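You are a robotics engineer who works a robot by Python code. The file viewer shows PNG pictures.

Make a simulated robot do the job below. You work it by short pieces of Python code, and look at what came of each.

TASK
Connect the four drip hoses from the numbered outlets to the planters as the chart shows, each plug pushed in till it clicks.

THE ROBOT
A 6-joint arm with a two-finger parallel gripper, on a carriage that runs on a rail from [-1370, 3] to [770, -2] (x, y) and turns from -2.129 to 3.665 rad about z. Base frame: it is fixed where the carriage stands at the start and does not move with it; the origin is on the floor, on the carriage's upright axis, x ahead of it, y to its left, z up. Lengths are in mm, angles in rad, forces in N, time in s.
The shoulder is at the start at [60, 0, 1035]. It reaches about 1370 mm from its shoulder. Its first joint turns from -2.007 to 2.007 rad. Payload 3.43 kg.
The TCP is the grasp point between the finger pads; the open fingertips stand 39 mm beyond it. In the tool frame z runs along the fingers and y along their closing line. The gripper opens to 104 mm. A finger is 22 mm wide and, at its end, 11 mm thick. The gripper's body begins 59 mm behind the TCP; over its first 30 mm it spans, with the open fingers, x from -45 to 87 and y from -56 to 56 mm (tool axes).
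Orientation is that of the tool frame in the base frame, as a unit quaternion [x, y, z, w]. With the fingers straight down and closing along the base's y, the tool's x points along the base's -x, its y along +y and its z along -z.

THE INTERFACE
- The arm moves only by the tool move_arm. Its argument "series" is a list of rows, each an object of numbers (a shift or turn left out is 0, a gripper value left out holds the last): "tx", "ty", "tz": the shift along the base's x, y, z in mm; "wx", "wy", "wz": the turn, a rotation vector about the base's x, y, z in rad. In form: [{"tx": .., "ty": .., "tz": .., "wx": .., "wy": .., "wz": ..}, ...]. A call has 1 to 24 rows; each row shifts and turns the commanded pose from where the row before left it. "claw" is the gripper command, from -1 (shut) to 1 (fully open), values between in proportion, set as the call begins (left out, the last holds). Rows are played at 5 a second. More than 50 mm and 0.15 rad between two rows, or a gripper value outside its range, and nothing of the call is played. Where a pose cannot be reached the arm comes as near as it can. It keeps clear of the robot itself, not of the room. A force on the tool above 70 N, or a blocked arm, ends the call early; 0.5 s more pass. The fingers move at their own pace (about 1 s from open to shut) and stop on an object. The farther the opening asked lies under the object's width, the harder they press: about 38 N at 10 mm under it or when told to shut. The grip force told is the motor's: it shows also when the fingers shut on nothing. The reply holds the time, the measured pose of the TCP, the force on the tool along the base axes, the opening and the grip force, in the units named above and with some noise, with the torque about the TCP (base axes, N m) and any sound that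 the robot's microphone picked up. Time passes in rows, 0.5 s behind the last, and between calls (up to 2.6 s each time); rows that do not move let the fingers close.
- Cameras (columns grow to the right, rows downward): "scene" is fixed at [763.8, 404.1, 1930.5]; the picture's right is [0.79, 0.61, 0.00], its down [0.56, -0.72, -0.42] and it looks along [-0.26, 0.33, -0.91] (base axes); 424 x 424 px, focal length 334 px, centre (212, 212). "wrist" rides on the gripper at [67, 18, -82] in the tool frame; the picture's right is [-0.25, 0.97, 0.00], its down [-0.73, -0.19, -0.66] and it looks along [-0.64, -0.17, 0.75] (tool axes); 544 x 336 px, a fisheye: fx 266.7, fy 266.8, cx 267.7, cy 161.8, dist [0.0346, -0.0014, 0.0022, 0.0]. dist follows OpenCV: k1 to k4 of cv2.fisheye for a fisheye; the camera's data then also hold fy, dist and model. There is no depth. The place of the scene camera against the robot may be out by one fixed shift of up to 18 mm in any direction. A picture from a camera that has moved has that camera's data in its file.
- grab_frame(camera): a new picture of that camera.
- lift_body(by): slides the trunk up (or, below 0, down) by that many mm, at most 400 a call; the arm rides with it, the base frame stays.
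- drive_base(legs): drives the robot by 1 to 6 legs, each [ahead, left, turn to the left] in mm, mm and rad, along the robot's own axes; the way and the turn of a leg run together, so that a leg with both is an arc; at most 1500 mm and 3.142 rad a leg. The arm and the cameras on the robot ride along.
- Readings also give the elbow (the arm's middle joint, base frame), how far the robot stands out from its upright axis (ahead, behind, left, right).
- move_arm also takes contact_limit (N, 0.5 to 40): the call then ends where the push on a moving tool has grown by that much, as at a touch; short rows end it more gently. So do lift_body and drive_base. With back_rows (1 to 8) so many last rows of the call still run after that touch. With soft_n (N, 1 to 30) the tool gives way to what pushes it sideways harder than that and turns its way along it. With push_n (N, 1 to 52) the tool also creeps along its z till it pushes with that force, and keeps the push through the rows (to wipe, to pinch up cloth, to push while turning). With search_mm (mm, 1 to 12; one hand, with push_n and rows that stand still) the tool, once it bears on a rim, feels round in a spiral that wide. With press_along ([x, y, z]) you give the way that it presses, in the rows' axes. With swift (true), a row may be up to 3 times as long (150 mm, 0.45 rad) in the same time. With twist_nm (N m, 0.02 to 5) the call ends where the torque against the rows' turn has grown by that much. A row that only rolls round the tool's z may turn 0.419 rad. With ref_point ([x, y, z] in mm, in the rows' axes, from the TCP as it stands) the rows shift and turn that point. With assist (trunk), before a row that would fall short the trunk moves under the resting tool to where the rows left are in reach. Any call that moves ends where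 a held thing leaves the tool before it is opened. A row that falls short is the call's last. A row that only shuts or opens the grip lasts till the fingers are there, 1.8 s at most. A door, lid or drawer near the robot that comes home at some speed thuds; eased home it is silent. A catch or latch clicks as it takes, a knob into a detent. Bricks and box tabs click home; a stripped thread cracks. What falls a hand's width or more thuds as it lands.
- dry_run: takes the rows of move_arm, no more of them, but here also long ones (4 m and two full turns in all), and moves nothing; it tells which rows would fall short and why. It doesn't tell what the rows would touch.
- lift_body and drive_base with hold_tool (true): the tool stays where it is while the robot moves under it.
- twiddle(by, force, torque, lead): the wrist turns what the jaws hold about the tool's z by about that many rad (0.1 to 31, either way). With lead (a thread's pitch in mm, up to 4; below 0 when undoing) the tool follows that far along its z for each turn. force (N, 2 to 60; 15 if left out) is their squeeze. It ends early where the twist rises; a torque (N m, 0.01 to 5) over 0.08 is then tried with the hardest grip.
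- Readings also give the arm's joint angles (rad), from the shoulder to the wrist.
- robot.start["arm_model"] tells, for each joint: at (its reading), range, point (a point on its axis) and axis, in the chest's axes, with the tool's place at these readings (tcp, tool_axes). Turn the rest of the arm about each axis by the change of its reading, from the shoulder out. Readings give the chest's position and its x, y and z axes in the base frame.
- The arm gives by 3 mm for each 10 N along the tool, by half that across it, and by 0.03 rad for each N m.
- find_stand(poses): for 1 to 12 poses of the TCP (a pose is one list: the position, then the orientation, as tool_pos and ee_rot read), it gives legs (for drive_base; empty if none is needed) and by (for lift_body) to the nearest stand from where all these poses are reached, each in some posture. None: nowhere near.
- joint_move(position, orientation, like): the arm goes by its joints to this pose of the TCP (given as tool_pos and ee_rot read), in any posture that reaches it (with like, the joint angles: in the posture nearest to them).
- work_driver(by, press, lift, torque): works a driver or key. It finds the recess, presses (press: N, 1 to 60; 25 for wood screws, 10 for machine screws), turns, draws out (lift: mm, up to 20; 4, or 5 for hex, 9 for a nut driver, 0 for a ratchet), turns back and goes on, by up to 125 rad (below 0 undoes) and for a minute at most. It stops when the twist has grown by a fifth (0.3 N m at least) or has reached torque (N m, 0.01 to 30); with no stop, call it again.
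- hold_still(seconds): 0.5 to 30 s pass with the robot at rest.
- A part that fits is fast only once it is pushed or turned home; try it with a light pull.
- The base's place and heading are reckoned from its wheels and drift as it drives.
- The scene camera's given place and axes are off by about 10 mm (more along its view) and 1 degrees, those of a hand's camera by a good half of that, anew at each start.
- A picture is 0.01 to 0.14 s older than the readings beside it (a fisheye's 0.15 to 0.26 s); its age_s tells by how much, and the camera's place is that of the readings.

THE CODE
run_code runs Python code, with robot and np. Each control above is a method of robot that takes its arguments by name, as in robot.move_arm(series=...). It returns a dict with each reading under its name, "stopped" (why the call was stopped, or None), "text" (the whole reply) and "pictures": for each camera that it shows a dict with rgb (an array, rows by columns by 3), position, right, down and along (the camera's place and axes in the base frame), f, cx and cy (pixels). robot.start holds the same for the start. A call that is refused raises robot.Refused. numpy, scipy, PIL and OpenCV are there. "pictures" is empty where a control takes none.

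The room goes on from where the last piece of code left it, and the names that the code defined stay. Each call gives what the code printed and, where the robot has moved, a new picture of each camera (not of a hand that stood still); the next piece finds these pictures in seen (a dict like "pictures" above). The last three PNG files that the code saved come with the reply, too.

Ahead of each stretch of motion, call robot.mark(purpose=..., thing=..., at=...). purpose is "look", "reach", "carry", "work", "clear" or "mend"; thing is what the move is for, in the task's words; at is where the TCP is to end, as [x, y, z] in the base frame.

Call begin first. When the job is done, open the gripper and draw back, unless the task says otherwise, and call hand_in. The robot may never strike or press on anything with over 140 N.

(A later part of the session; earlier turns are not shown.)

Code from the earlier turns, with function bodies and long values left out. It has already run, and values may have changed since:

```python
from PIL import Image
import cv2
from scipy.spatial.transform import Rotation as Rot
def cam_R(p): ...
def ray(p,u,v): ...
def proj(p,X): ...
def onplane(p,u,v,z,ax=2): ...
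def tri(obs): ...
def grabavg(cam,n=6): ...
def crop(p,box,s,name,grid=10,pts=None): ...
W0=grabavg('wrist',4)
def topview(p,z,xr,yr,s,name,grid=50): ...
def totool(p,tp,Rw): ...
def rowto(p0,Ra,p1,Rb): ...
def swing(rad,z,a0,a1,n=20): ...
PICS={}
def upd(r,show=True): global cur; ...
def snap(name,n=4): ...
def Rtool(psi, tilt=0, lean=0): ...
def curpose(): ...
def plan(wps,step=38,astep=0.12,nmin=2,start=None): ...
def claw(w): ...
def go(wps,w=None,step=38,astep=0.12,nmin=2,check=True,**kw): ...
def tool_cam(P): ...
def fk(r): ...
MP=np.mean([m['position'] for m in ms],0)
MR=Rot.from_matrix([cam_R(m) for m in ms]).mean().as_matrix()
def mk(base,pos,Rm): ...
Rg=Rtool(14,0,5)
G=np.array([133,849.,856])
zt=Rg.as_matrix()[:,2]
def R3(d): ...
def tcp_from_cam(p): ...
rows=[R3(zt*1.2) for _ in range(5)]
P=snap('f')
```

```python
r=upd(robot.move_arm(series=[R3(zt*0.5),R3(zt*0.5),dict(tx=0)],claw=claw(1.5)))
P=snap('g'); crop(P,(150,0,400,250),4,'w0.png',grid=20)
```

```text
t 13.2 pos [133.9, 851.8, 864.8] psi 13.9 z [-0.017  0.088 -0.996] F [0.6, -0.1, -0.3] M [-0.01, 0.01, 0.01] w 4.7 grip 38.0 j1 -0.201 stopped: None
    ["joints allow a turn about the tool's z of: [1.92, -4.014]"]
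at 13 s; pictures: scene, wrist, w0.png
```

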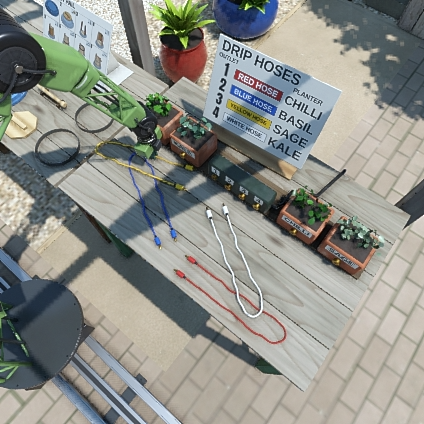

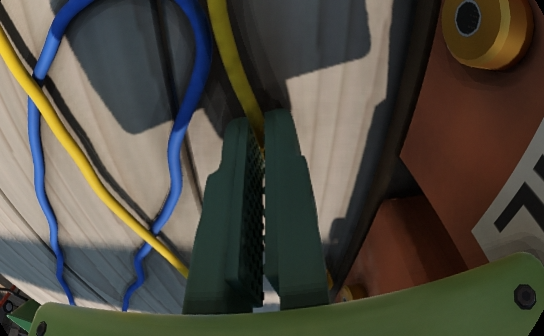

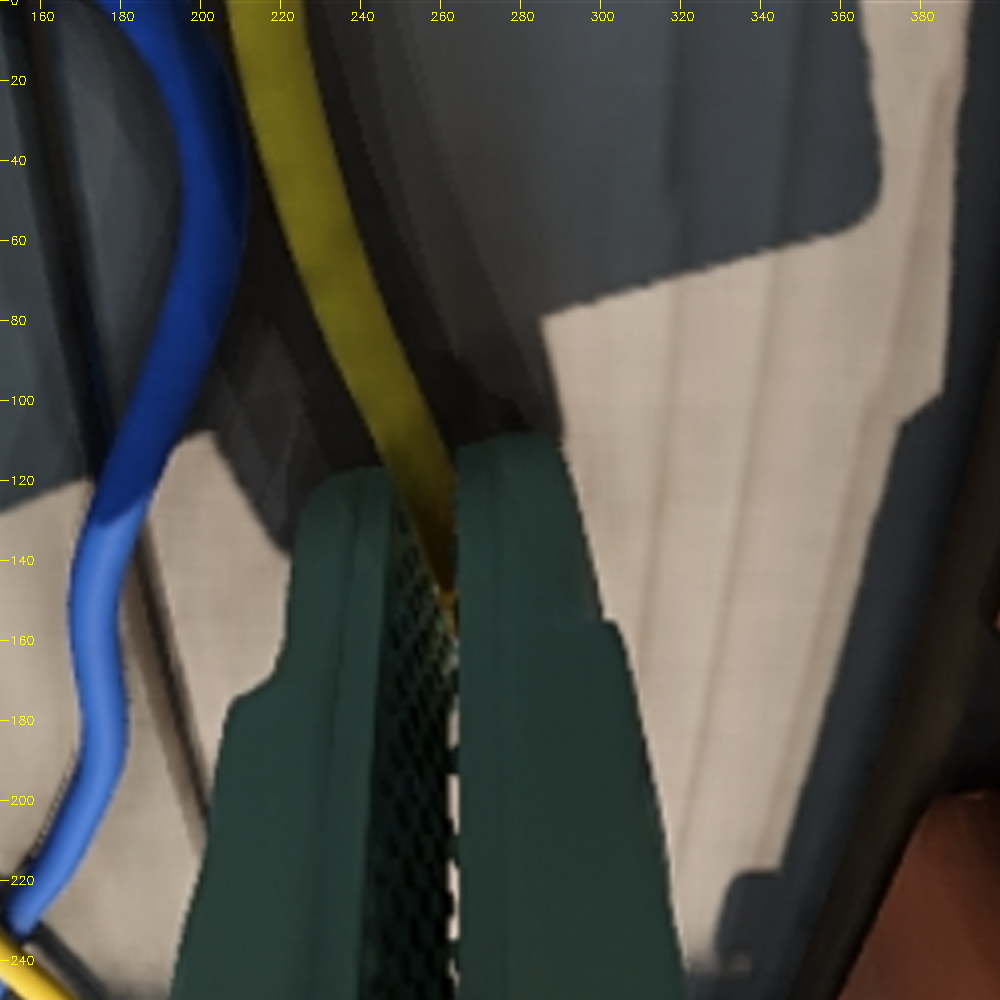

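```python
robot.mark(purpose='carry',thing='yellow hose',at=[42,772,874])
go([((112,836,880),Rtool(18,0,3)),((42,772,876),Rtool(30,0,0))],step=18)
P=snap('h'); crop(P,(0,0,544,336),2.6,'w0.png',grid=20)
S1=grabavg('scene',3); topview(S1,855,(-300,500),(550,950),1.8,'top.png')
```

```text
t 15.5 pos [42.4, 772.3, 873.3] psi 30.1 z [-0.    -0.006 -1.   ] F [0.2, 0.0, -1.3] M [0.0, -0.01, -0.02] w 4.7 grip 38.3 j1 -0.319 stopped: None
    ["joints allow a turn about the tool's z of: [1.92, -4.014]"]
at 16 s; pictures: scene, wrist, w0.png, top.png
```

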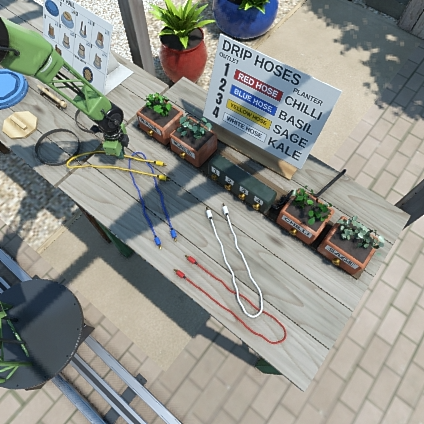

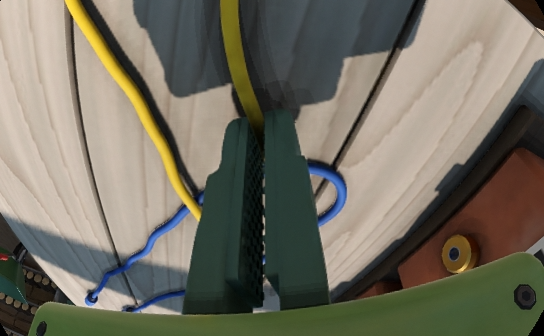

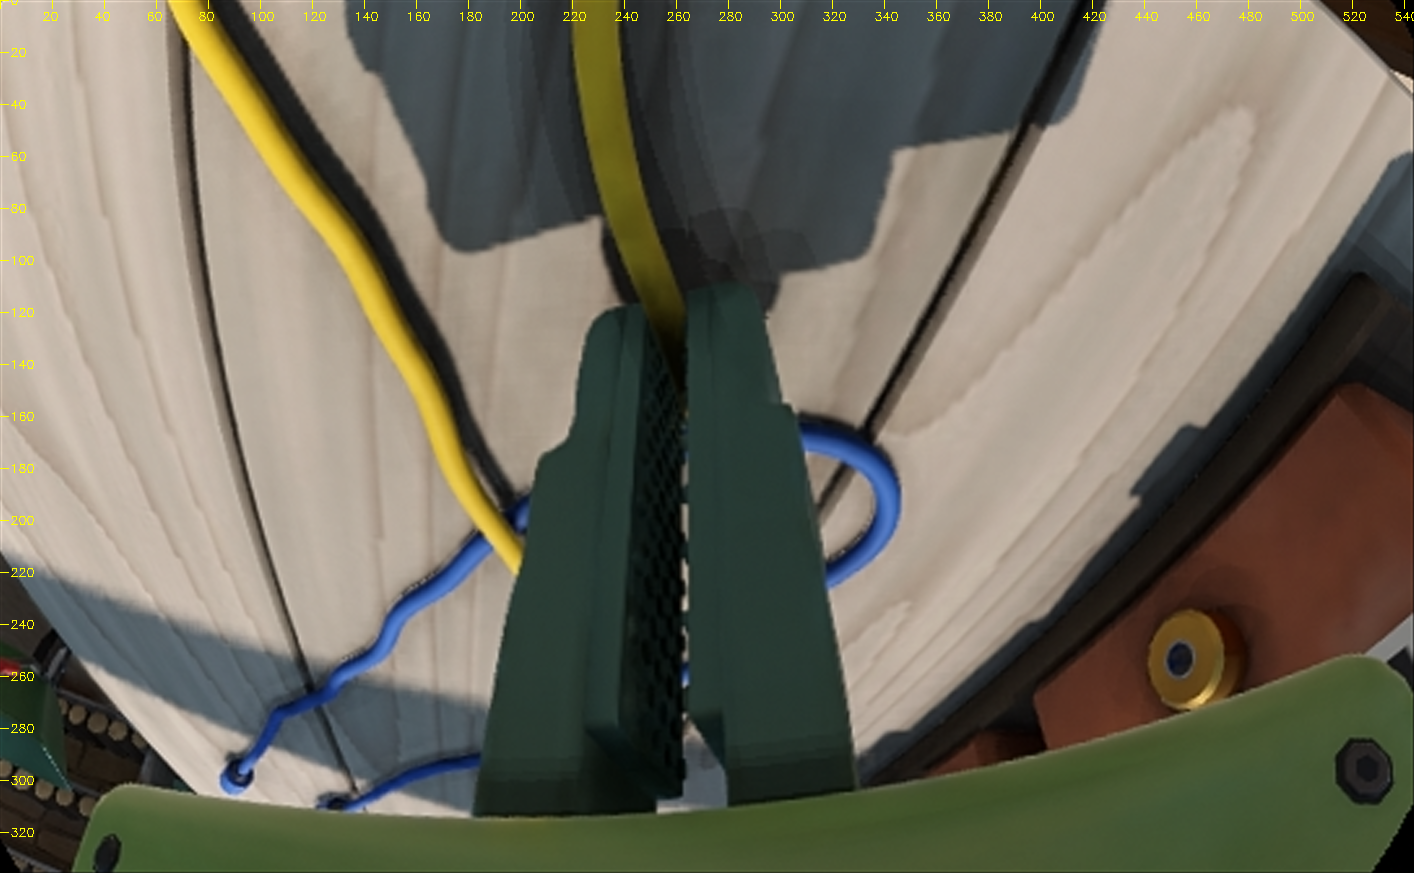

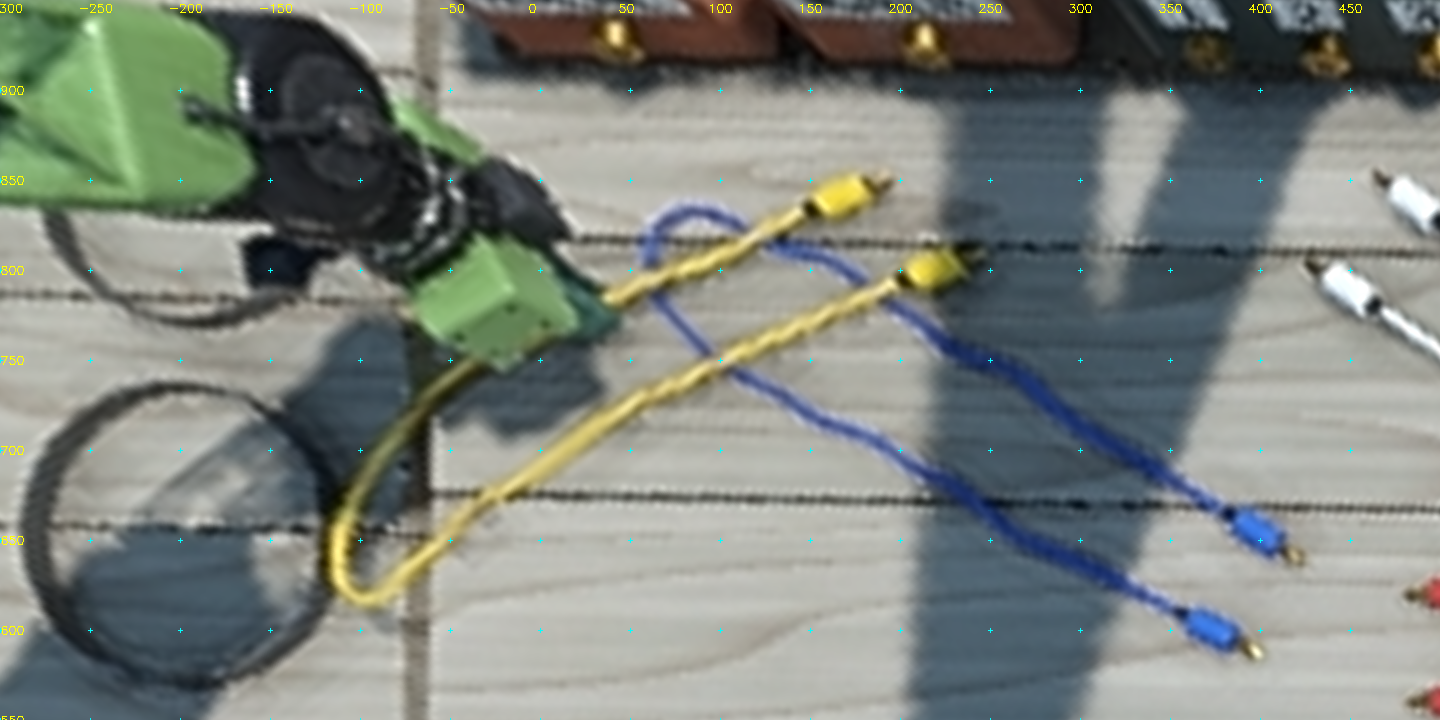

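```python
robot.mark(purpose='carry',thing='yellow hose',at=[30,728,871])
go([((30,728,871),Rtool(33,0,0))],step=16)
S1=grabavg('scene',3); topview(S1,855,(-300,500),(480,950),1.8,'top.png')
```

```text
t 17.3 pos [28.3, 725.6, 871.1] psi 32.6 z [-0.003  0.003 -1.   ] F [0.5, -0.3, -0.6] M [0.0, -0.01, -0.03] w 4.7 grip 38.0 j1 -0.337 stopped: None
    ["joints allow a turn about the tool's z of: [1.92, -4.014]"]
at 17 s; pictures: scene, wrist, top.png
```

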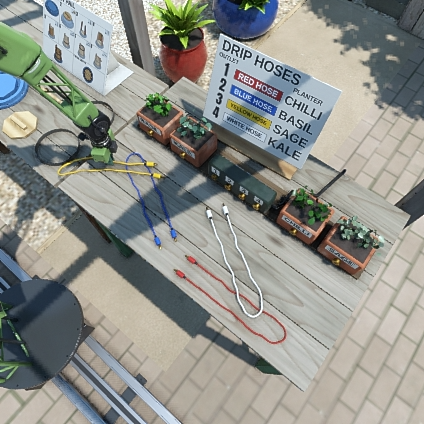

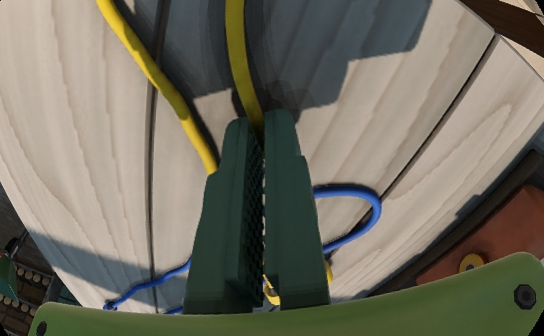

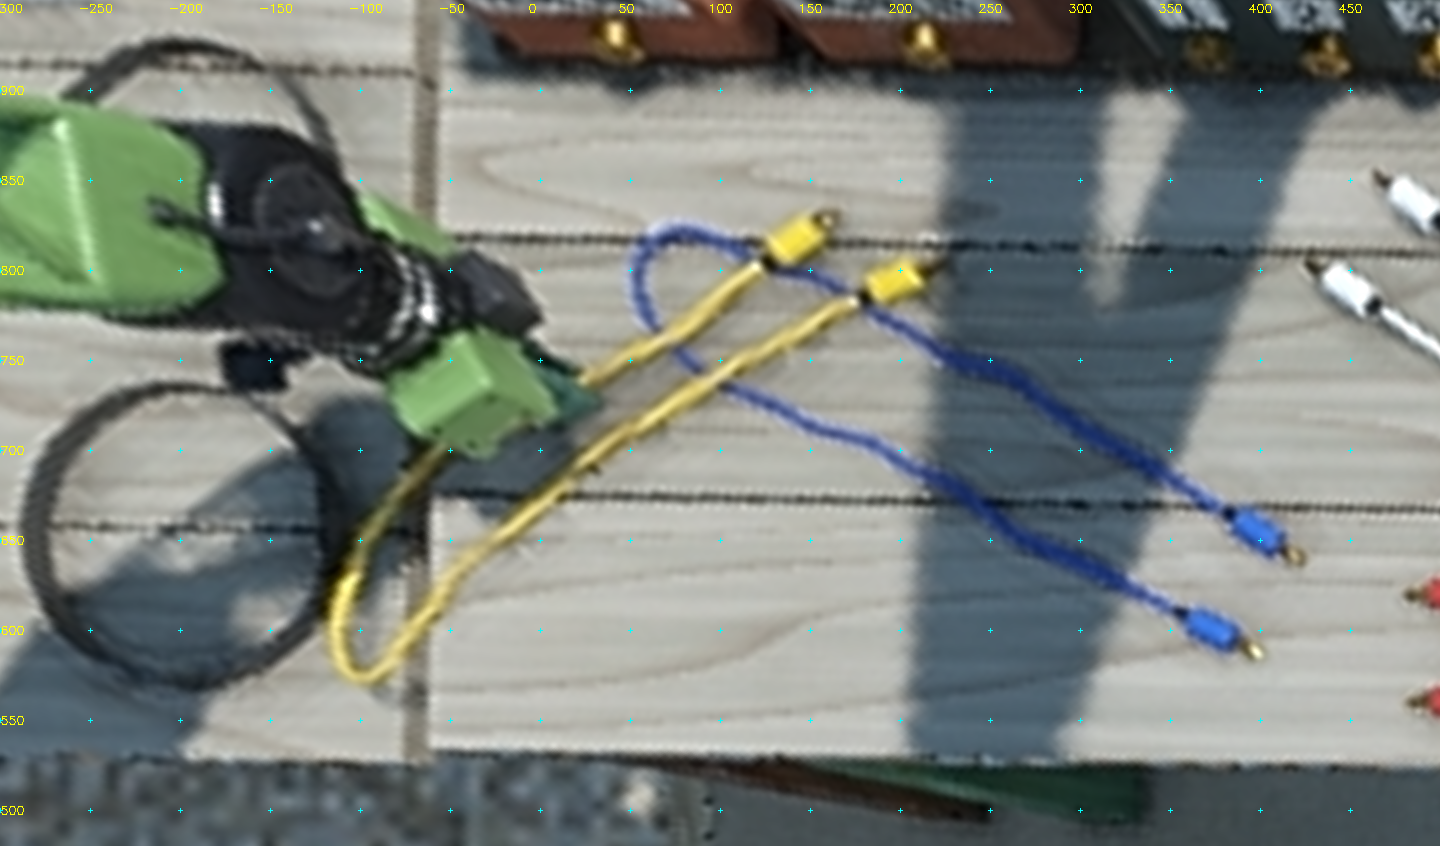

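```python
robot.mark(purpose='clear',thing='yellow hose',at=[34,730,905])
upd(robot.move_arm(series=[dict(tz=1),dict(tz=3),dict(tz=12,tx=2),dict(tz=16,tx=4,ty=2)],claw=claw(20)))
robot.mark(purpose='reach',thing='white hose plug',at=[490,832,868])
go([((200,760,975),Rtool(75)),((498,824,965),Rtool(143))],w=36)
P=snap('i'); crop(P,(0,0,544,336),2.6,'w0.png',grid=20)
S1=grabavg('scene',3); topview(S1,855,(-300,1000),(480,950),1.15,'top.png')
```

```text
t 18.6 pos [34.8, 731.5, 904.3] psi 32.6 z [-0.006  0.005 -1.   ] F [-0.2, 0.5, -0.4] M [0.01, 0.02, 0.03] w 19.7 grip 0.1 j1 -0.328 stopped: None
    ["joints allow a turn about the tool's z of: [1.92, -4.014]"]
t 22.7 pos [496.9, 823.2, 965.7] psi 143.4 z [-0.002  0.001 -1.   ] F [0.0, 0.1, -0.2] M [0.0, 0.0, 0.0] w 35.7 grip 0.1 j1 0.209 stopped: None
    ["joints allow a turn about the tool's z of: [4.363, -1.396]"]
at 23 s; pictures: scene, wrist, w0.png, top.png
```

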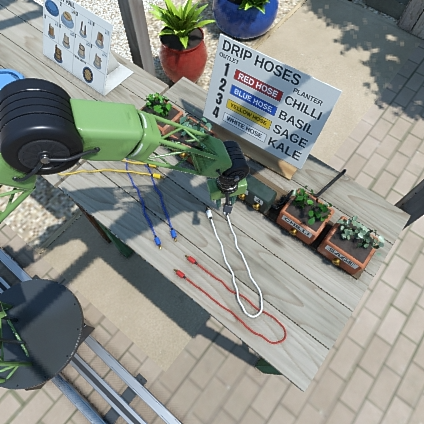

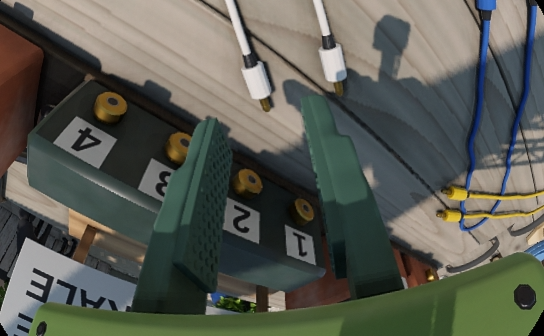

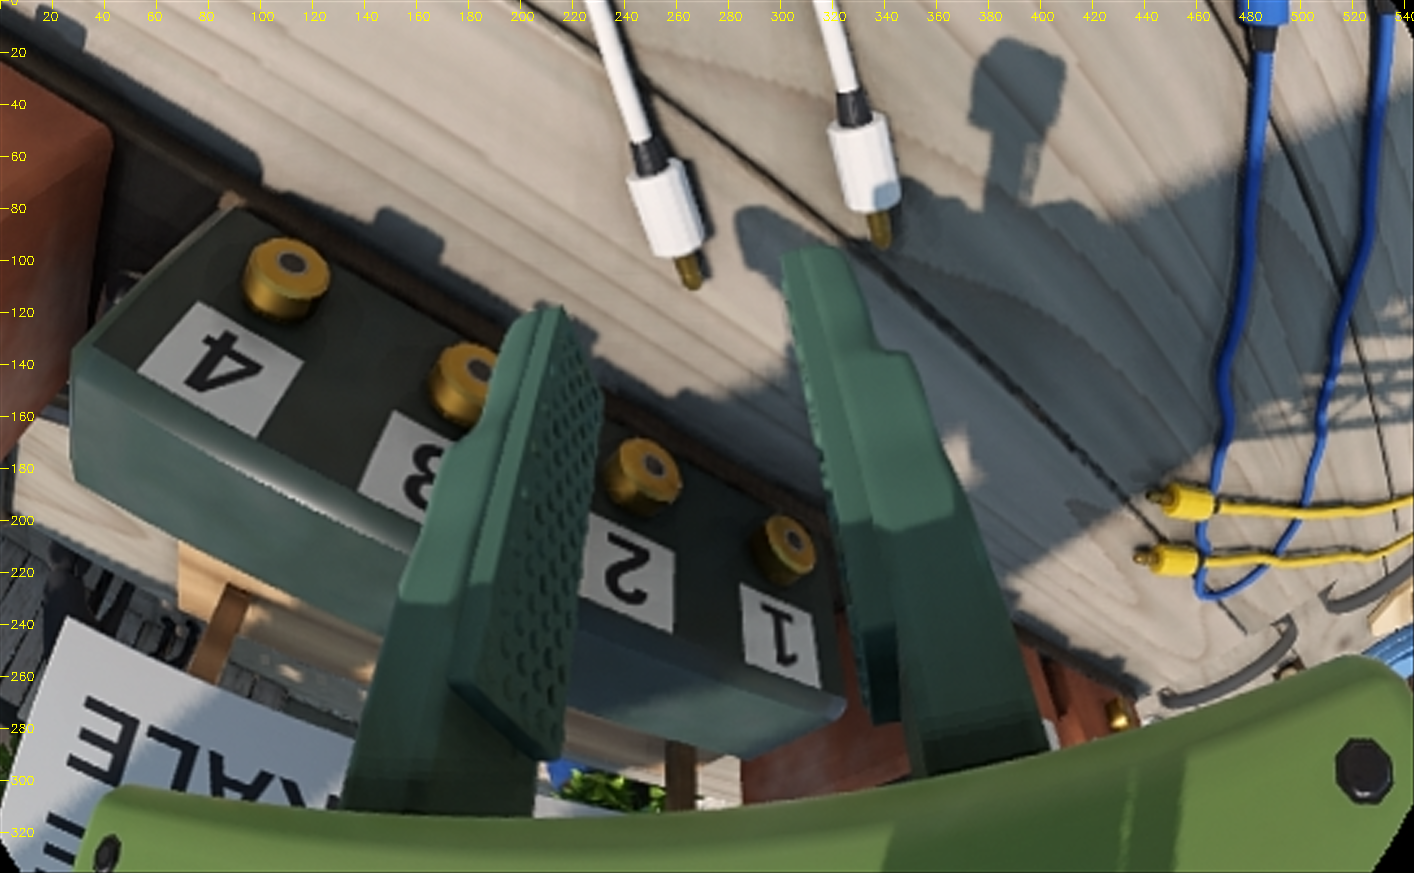

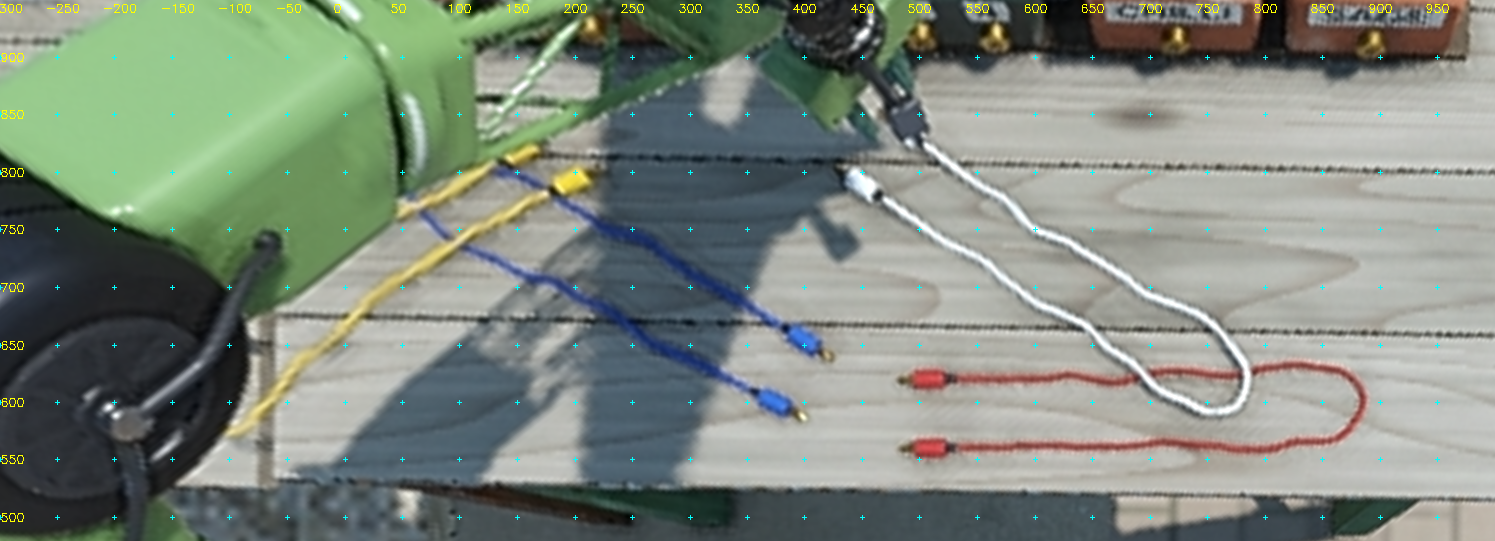

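```python
def montage(items,name,s=12,half=16,cols=4):
    tiles=[]
    for p,u,v,lab in items:
        u0,v0=int(round(u))-half,int(round(v))-half
        t=crop(p,(u0,v0,u0+2*half,v0+2*half),s,None,grid=5)
        cv2.drawMarker(t,(int(round((u-u0)*s)),int(round((v-v0)*s))),(255,0,255),cv2.MARKER_CROSS,7,1)
        cv2.putText(t,lab,(40,t.shape[0]-8),0,0.6,(0,255,255),2); tiles.append(t)
    while len(tiles)%cols: tiles.append(np.zeros_like(tiles[0]))
    Image.fromarray(np.vstack([np.hstack(tiles[i:i+cols]) for i in range(0,len(tiles),cols)])).save(name)
def holecenter(p,u,v,r):
    # centroid of the non-brass blob near (u,v)
    s=8; h=int(r*2+3); u0,v0=int(u)-h,int(v)-h
    t=crop(p,(u0,v0,u0+2*h,v0+2*h),s,None,grid=0).astype(float)
    yy,xx=np.mgrid[:t.shape[0],:t.shape[1]]/s; xx+=u0; yy+=v0
    br=t[...,0]-t[...,2]
    for _ in range(4):
        d=np.hypot(xx-u,yy-v); m=d<r*1.45
        lo=np.percentile(br[d<r*0.6],30); hi=np.percentile(br[(d>r*1.15)&m],60)
        w=np.clip((hi-br)/(hi-lo)*2-0.5,0,1)*m
        u,v=(w*xx).sum()/w.sum(),(w*yy).sum()/w.sum()
    return u,v
H={'i':dict(o4=(112.5,101,5),o3=(184.5,143,5),o2=(251.5,178.5,4.3),o1=(305,207.5,3.5)),
   'a':dict(basil=(330.7,187.3,2.6),kale=(245,224.4,2),o1=(187.6,247.3,1.6),o2=(169,254.3,1.4)),
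   'e':dict(basil=(463,16,14)),'g':dict(basil=(467,19,14)),'h':dict(basil=(454,253,6.5))}
OBS={}; items=[]
for k,d in H.items():
    for n,(u,v,r_) in d.items():
        uv=holecenter(PICS[k],u,v,r_); OBS[(k,n)]=uv; items.append((PICS[k],*uv,k+' '+n))
montage(items,'m.png',s=10,half=18)
crop(PICS['i'],(0,60,340,300),4.4,'w0.png')
print(OBS)
```

```text
{('i', 'o4'): (np.float64(112.3257857195487), np.float64(101.05163864387765)), ('i', 'o3'): (np.float64(188.52553984319206), np.float64(143.52858126060679)), ('i', 'o2'): (np.float64(251.5740655196622), np.float64(179.16178472702984)), ('i', 'o1'): (np.float64(305.30336572613874), np.float64(207.6211973972097)), ('a', 'basil'): (np.float64(330.7341149644352), np.float64(187.52205782255047)), ('a', 'kale'): (np.float64(245.04132090661383), np.float64(224.35124060771201)), ('a', 'o1'): (np.float64(185.66730307190664), np.float64(246.25805517418917)), ('a', 'o2'): (np.float64(166.89537776613855), np.float64(252.74450045829514)), ('e', 'basil'): (np.float64(462.8878837425908), np.float64(12.254000517305524)), ('g', 'basil'): (np.float64(467.4717746455519), np.float64(16.7835238371611)), ('h', 'basil'): (np.float64(453.623060951341), np.float64(253.56289344026817))}
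at 23 s; pictures: m.png, w0.png
```

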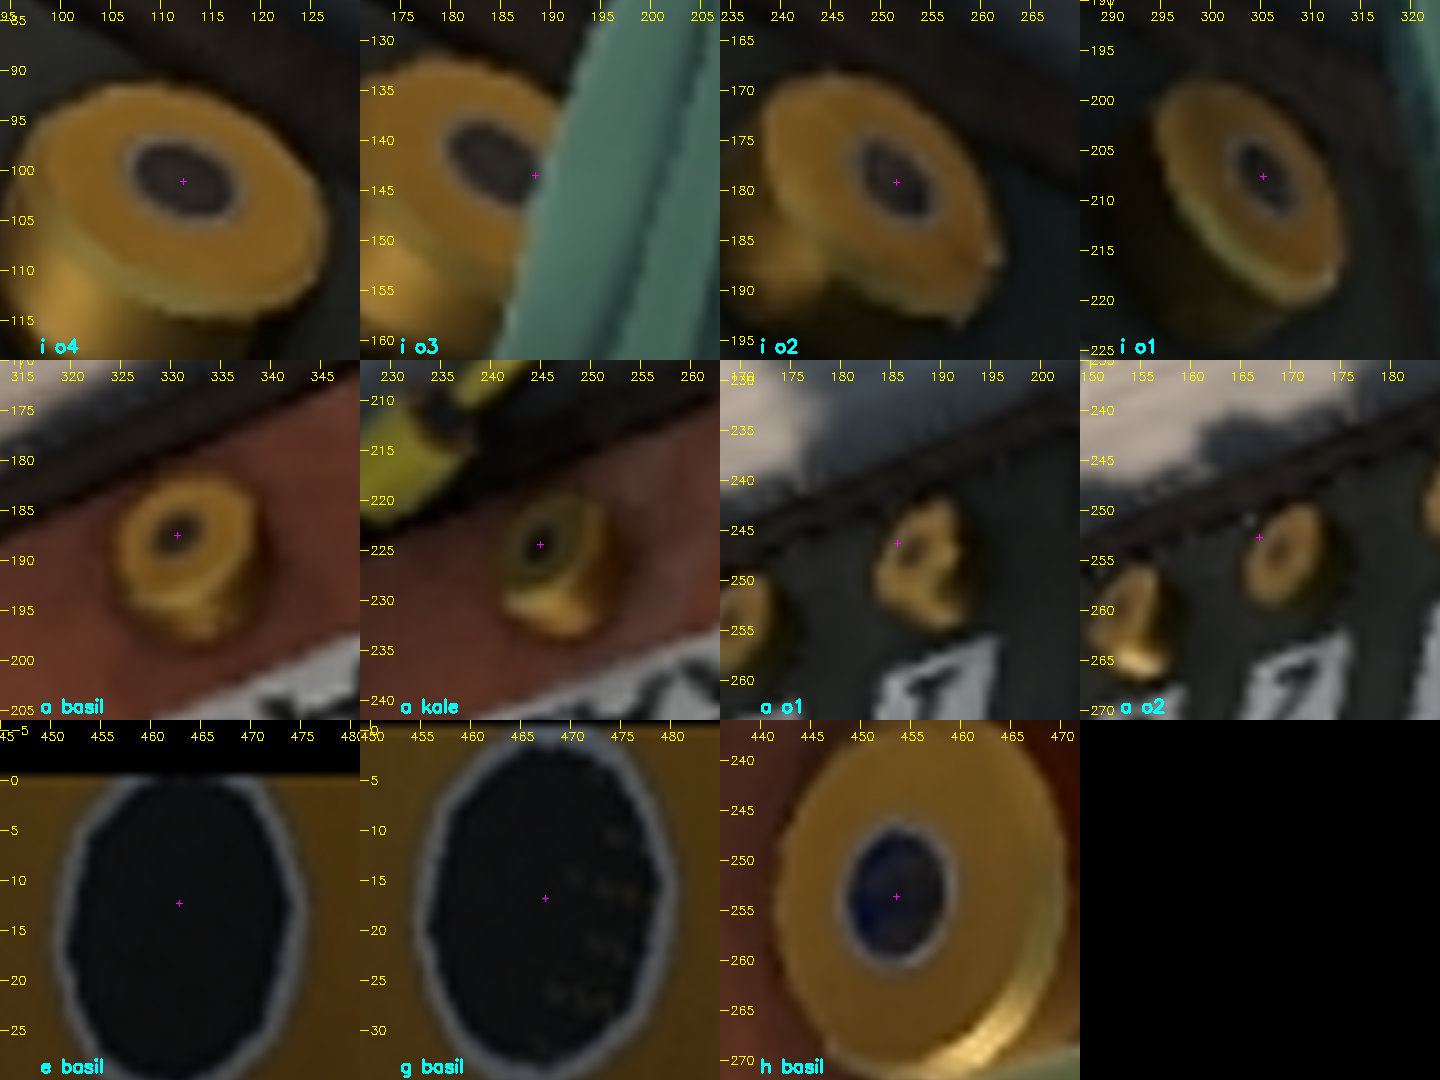

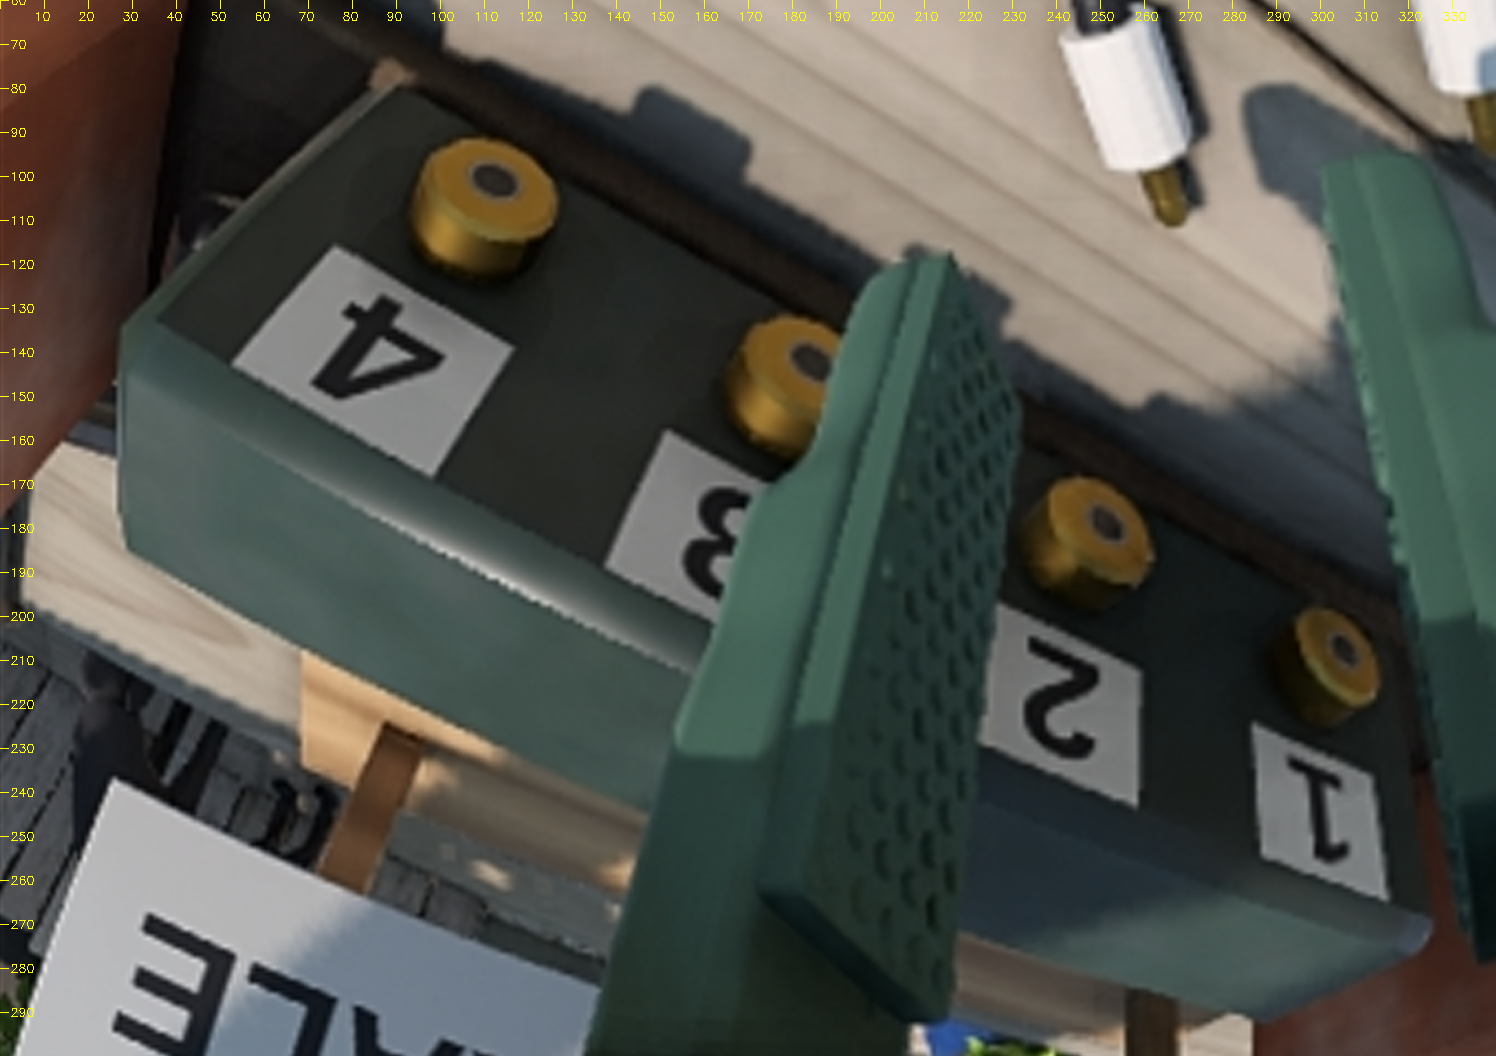

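```python
from scipy.optimize import least_squares
OBS[('i','o3')]=(184.3,141.8); OBS[('a','o1')]=(187.4,247.2); OBS[('a','o2')]=(169.0,254.2); OBS[('e','basil')]=(463.0,14.8); OBS[('g','basil')]=(467.6,17.6)
CR={'i':{'4bp':(75.5,115.7),'4bm':(117,139),'4tm':(99,168.3),'4tp':(52.8,143),'3bp':(151.7,157.5),'3tp':(137.3,189),'2bm':(259.3,212.5),'2tm':(258.8,243.4),'1bp':(284.5,224),'1bm':(311.6,236.2),'1tm':(315.7,264),'1tp':(286.6,254.8)},
'a':{'1bm':(195.8,255.8),'1bp':(184.6,260.8),'1tp':(182,272.5),'1tm':(193.8,268.8),'2bm':(176,262.5),'2tm':(173.5,274.3),'3bp':(151.5,270.5),'3tp':(148.3,282),'4bm':(144.5,272.5),'Bbp':(304.3,216.4),'Btp':(306.4,232.2),'Kbm':(274.5,228.8),'Ktm':(276,244.5)},
'b':{'1bm':(310.6,238.7),'1tm':(319,255.5),'1tp':(311.5,274),'Kbm':(363.8,83.8),'Ktm':(382.2,102.4),'Btp':(407.5,17.3)},
'c':{'Kbm':(398,187.5),'Ktm':(425.5,233.5),'Bbp':(422.5,88),'Btp':(473,129.5)},
'd':{'Bbp':(440.5,171.5),'Btp':(487,236.5),'Kbm':(396,253)},
'e':{'Bbp':(470,226)}}
items=[]
for k,d in CR.items():
    for n,(u,v) in d.items(): items.append((PICS[k],u,v,k+' '+n))
montage(items[:20],'m1.png',s=18,half=8,cols=5); montage(items[20:],'m2.png',s=18,half=8,cols=5)
```

```text
at 23 s; pictures: m1.png, m2.png
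```

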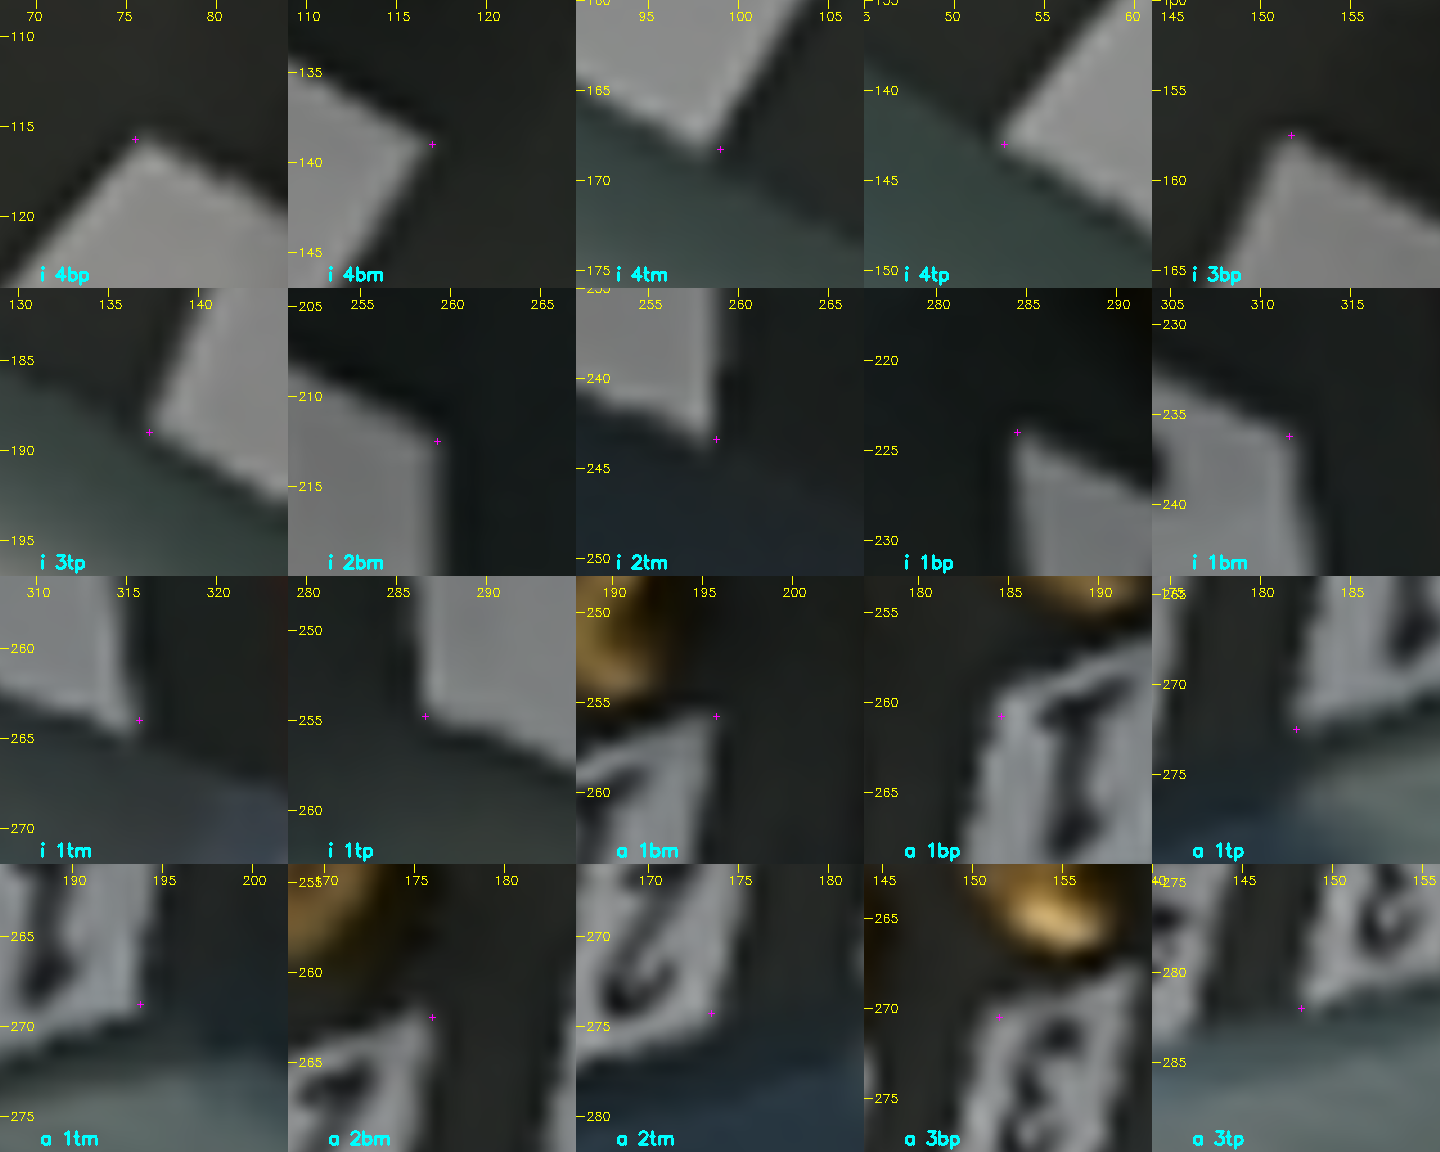

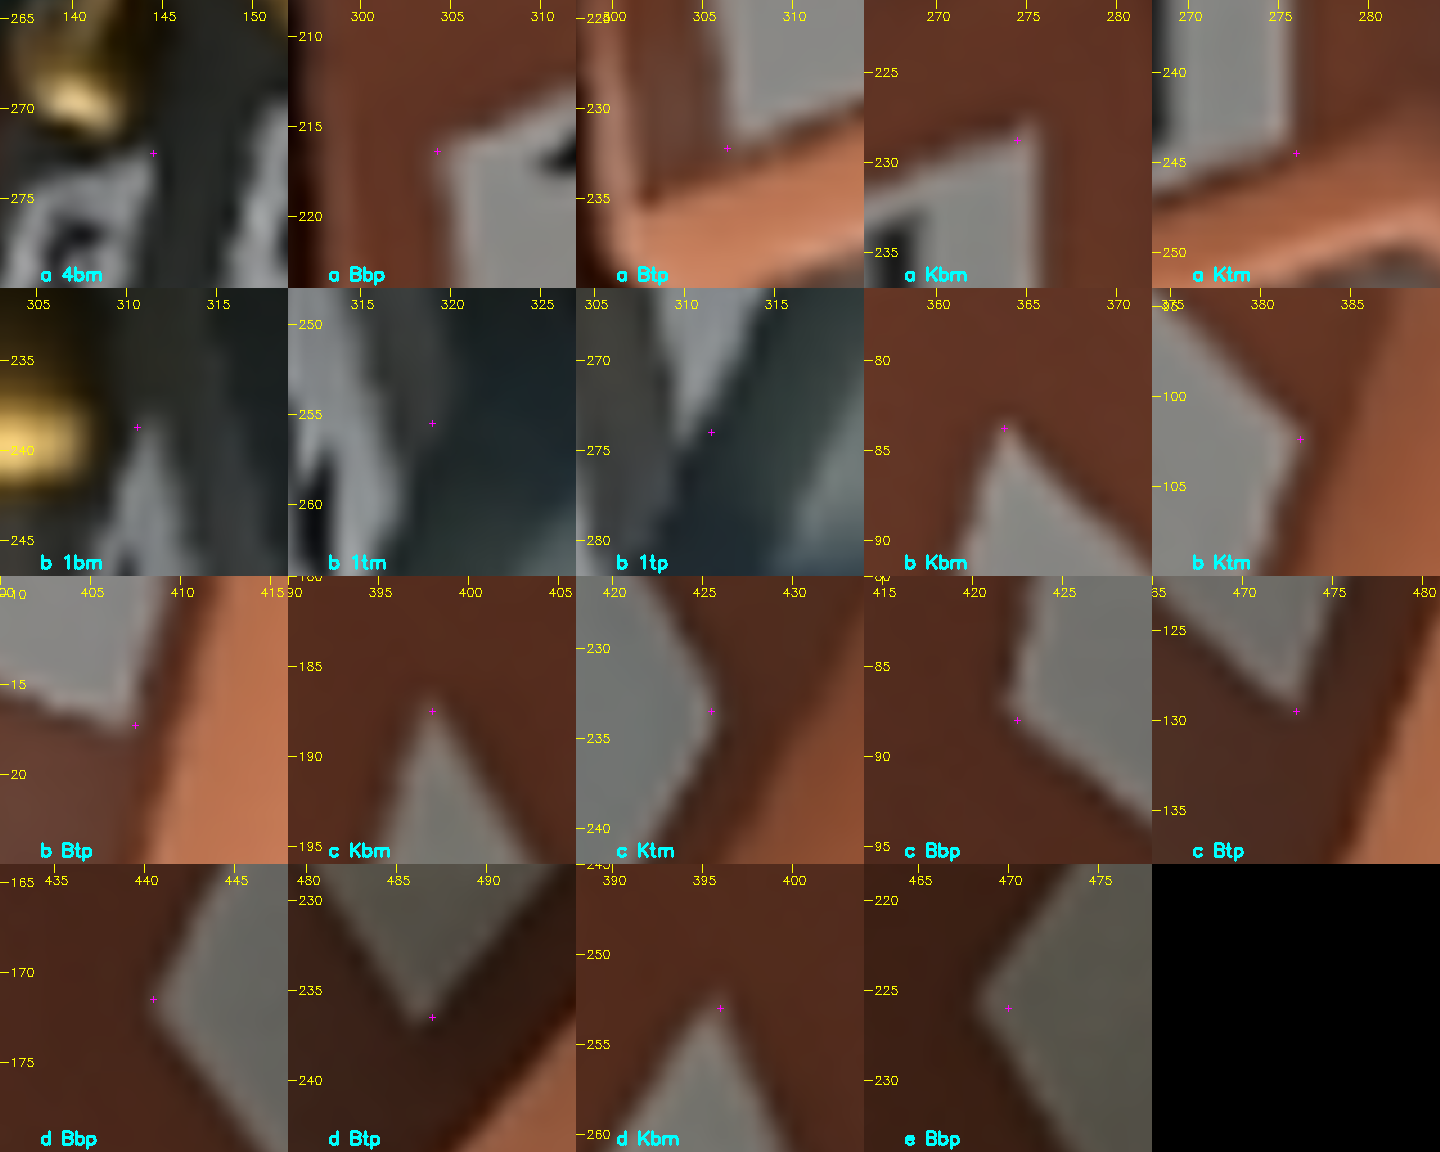

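```python
CR['i'].update({'4bp':(75.9,115.3),'4tm':(98.3,168.8),'4tp':(52.5,143),'2tm':(258.6,243.9),'1bp':(284.3,223.8),'1tm':(315.4,265),'1tp':(286.4,254.9)})
CR['a'].update({'1bm':(195.6,255.5),'1bp':(184.4,259.3),'1tp':(181.9,272.8),'1tm':(193.6,269.3),'2bm':(176,262),'2tm':(174.2,275),'3bp':(150.7,269.9),'3tp':(148.1,282.3),'4bm':(144.8,272.2),'Bbp':(304.3,215.9),'Btp':(306.6,232.4),'Kbm':(275.7,227.7),'Ktm':(275.8,244.4)})
CR['b'].update({'1bm':(311,238),'1tm':(317.3,259.5),'1tp':(309.8,275.3),'Kbm':(363.7,83.2),'Ktm':(382.3,102.3),'Btp':(407.2,17.8)})
CR['c'].update({'Kbm':(397.8,186.7),'Ktm':(425.9,233.6),'Bbp':(421.8,87.6),'Btp':(473,129.6)})
CR['d'].update({'Bbp':(440.4,172.3),'Btp':(486,237.2),'Kbm':(395.8,252.6)})
CR['e'].update({'Bbp':(468.2,225.8)})
for k,d in CR.items():
    for n,uv in d.items(): OBS[(k,n)]=uv
FING=[(104.2,-1,1,0,159.8,121.3),(104.2,-1,-1,0,177.7,151.8),(104.2,-1,1,1,104,233.5),(104.2,-1,-1,1,139.5,264.5),
(104.2,1,1,0,368,71.5),(104.2,1,-1,0,370.3,109),(104.2,1,1,1,445,174),(104.2,1,-1,1,431,220.5),
(21.9,-1,1,0,230.3,117),(21.9,-1,1,1,205.5,272),(21.9,-1,-1,1,235,298.5),(21.9,1,1,0,284.8,104.5),
(39.5,-1,1,0,212,117.5),(39.5,-1,1,1,177.5,261),(39.5,-1,-1,1,209.3,290),(39.5,1,1,0,305.2,96),(39.5,1,1,1,339.8,238),(39.5,1,-1,1,342,274.5)]
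def updmount():
    global MP,MR
    ms=[tool_cam(p) for p in PICS.values()]
    MP=np.mean([m['position'] for m in ms],0); MR=Rot.from_matrix([cam_R(m) for m in ms]).mean().as_matrix()
def viewpose(p):
    a,Ra=tcp_from_cam(p); Rb=Rot.from_quat(p['q'])
    return (a+p['tp'])/2, Rot.concatenate([Rot.from_matrix(Ra),Rb]).mean().as_matrix()
def BA(views=None,sp=0.45,sr=0.0013,verbose=True,obs=None):
    global CP,CRm,PTS,FP,VP
    updmount(); obs=obs or OBS
    cnt={}
    for (k,n) in obs: cnt[n]=cnt.get(n,0)+1
    ob={kn:uv for kn,uv in obs.items() if cnt[kn[1]]>1}
    vs=sorted({k for k,n in ob}); ns=sorted({n for k,n in ob})
    vp={k:viewpose(PICS[k]) for k in vs}
    X0=[tri([(PICS[k],*uv) for (k,m),uv in ob.items() if m==n])[0] for n in ns]
    def unpack(x):
        return x[:6],x[6:12],x[12:12+6*len(vs)].reshape(-1,6),x[12+6*len(vs):].reshape(-1,3)
    def f(x,full=False):
        c,fp,dv,X=unpack(x); cp=MP+c[:3]; cr=Rot.from_rotvec(c[3:]).as_matrix()@MR
        res=[]; cams={}
        for i,k in enumerate(vs):
            t,Rm=vp[k]; Rm=Rot.from_rotvec(dv[i,3:]).as_matrix()@Rm; t=t+dv[i,:3]
            cams[k]=mk(W0,t+Rm@cp,Rm@cr)
        for (k,n),uv in ob.items(): res+=list((proj(cams[k],X[ns.index(n)])[0]-uv)/0.35)
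        n1=len(res); T=mk(W0,cp,cr); hx,d0,d1,z1,kk,L=fp
        for w,sy,sx,top,u,v in FING:
            res+=list((proj(T,[sx*hx,sy*(w/2+(d1 if top else d0)),z1+kk*(w-104.2)-top*L])[0]-[u,v])/0.8)
        n2=len(res)
        res+=list(c[:3]/6)+list(c[3:]/0.012)+[(z1-39)/3,(hx-10.8)/0.5]+list(dv[:,:3].ravel()/sp)+list(dv[:,3:].ravel()/sr)
        if full: return np.array(res),n1,n2,cams,cp,cr
        return np.array(res)
    x0=np.r_[np.zeros(6),[10.8,1,1,39,0.19,70],np.zeros(6*len(vs)),np.ravel(X0)]
    s=least_squares(f,x0,loss='soft_l1',f_scale=2,x_scale='jac')
    res,n1,n2,cams,CP,CRm=f(s.x,True); c,FP,dv,X=unpack(s.x); PTS=dict(zip(ns,X))
    sd=np.sqrt(np.diag(np.linalg.inv(s.jac.T@s.jac)))
    for k in vs: PICS[k]['cal']=mk(PICS[k],cams[k]['position'],cam_R(cams[k]))
    VP={k:(vp[k][0]+dv[i,:3]) for i,k in enumerate(vs)}
    if verbose:
        print('mount',c[:3].round(2),np.degrees(c[3:]).round(2),'sd',sd[:3].round(2),np.degrees(sd[3:6]).round(2),'finger',FP.round(3))
        print('rms px',np.sqrt(np.mean(res[:n1]**2))*0.35,np.sqrt(np.mean(res[n1:n2]**2))*0.8,'pose',dv[:,:3].std(),dv[:,3:].std())
        for i,kn in enumerate(ob):
            e=res[2*i:2*i+2]*0.35
            if np.abs(e).max()>0.9: print('  out',kn,e.round(1))
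        for n in ns: print(n,PTS[n].round(1),end='; ')
        print()
BA()
```

```text
mount [-2.77 -0.69  7.65] [-0.7  -0.17 -0.17] sd [0.34 0.19 2.66] [0.09 0.11 0.09] finger [10.532  0.99   1.007 38.007  0.183 69.126]
rms px 0.20988601043070798 0.6448745399304184 pose 0.6893761817062326 0.0005547442759259537
1bm [372.6 910.6 904.4]; 1bp [406.6 911.1 903.8]; 1tm [372.  911.2 934.5]; 1tp [407.4 910.2 935.7]; 2bm [434.1 911.2 904.1]; 2tm [433.7 912.4 933.9]; 3bp [530.5 911.2 903.9]; 3tp [530.7 911.5 934.5]; 4bm [558.7 912.4 903.4]; Bbp [126.7 909.8 909.8]; Btp [127.2 910.7 938.9]; Kbm [181.2 910.6 909.4]; Ktm [181.5 910.4 939.2]; basil [ 72.5 900.1 885.5]; o1 [389.3 899.4 884.7]; o2 [451.3 899.7 884.9];
at 23 s; pictures: none, as the robot has not moved
```

```python
ZT=842.
def cal(p):
    t,Rm=viewpose(p); return mk(p,t+Rm@CP,Rm@CRm)
Pi=PICS['i']['cal']
topview(Pi,ZT+8.5,(410,540),(750,870),10,'ta.png',grid=10)
crop(Pi,(225,20,360,125),10,'w0.png',grid=5)
for n in ['o1','o2','o3','o4']: print(n,onplane(Pi,*OBS[('i',n)],899.7,1).round(1))
print(onplane(PICS['a']['cal'],*OBS[('a','kale')],900,1).round(1))
```

```text
o1 [388.9 899.7 884.2]
o2 [451.3 899.7 884.8]
o3 [514.3 899.7 884.8]
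o4 [575.8 899.7 885.6]
[237.8 900.  885. ]
at 23 s; pictures: ta.png, w0.png
```

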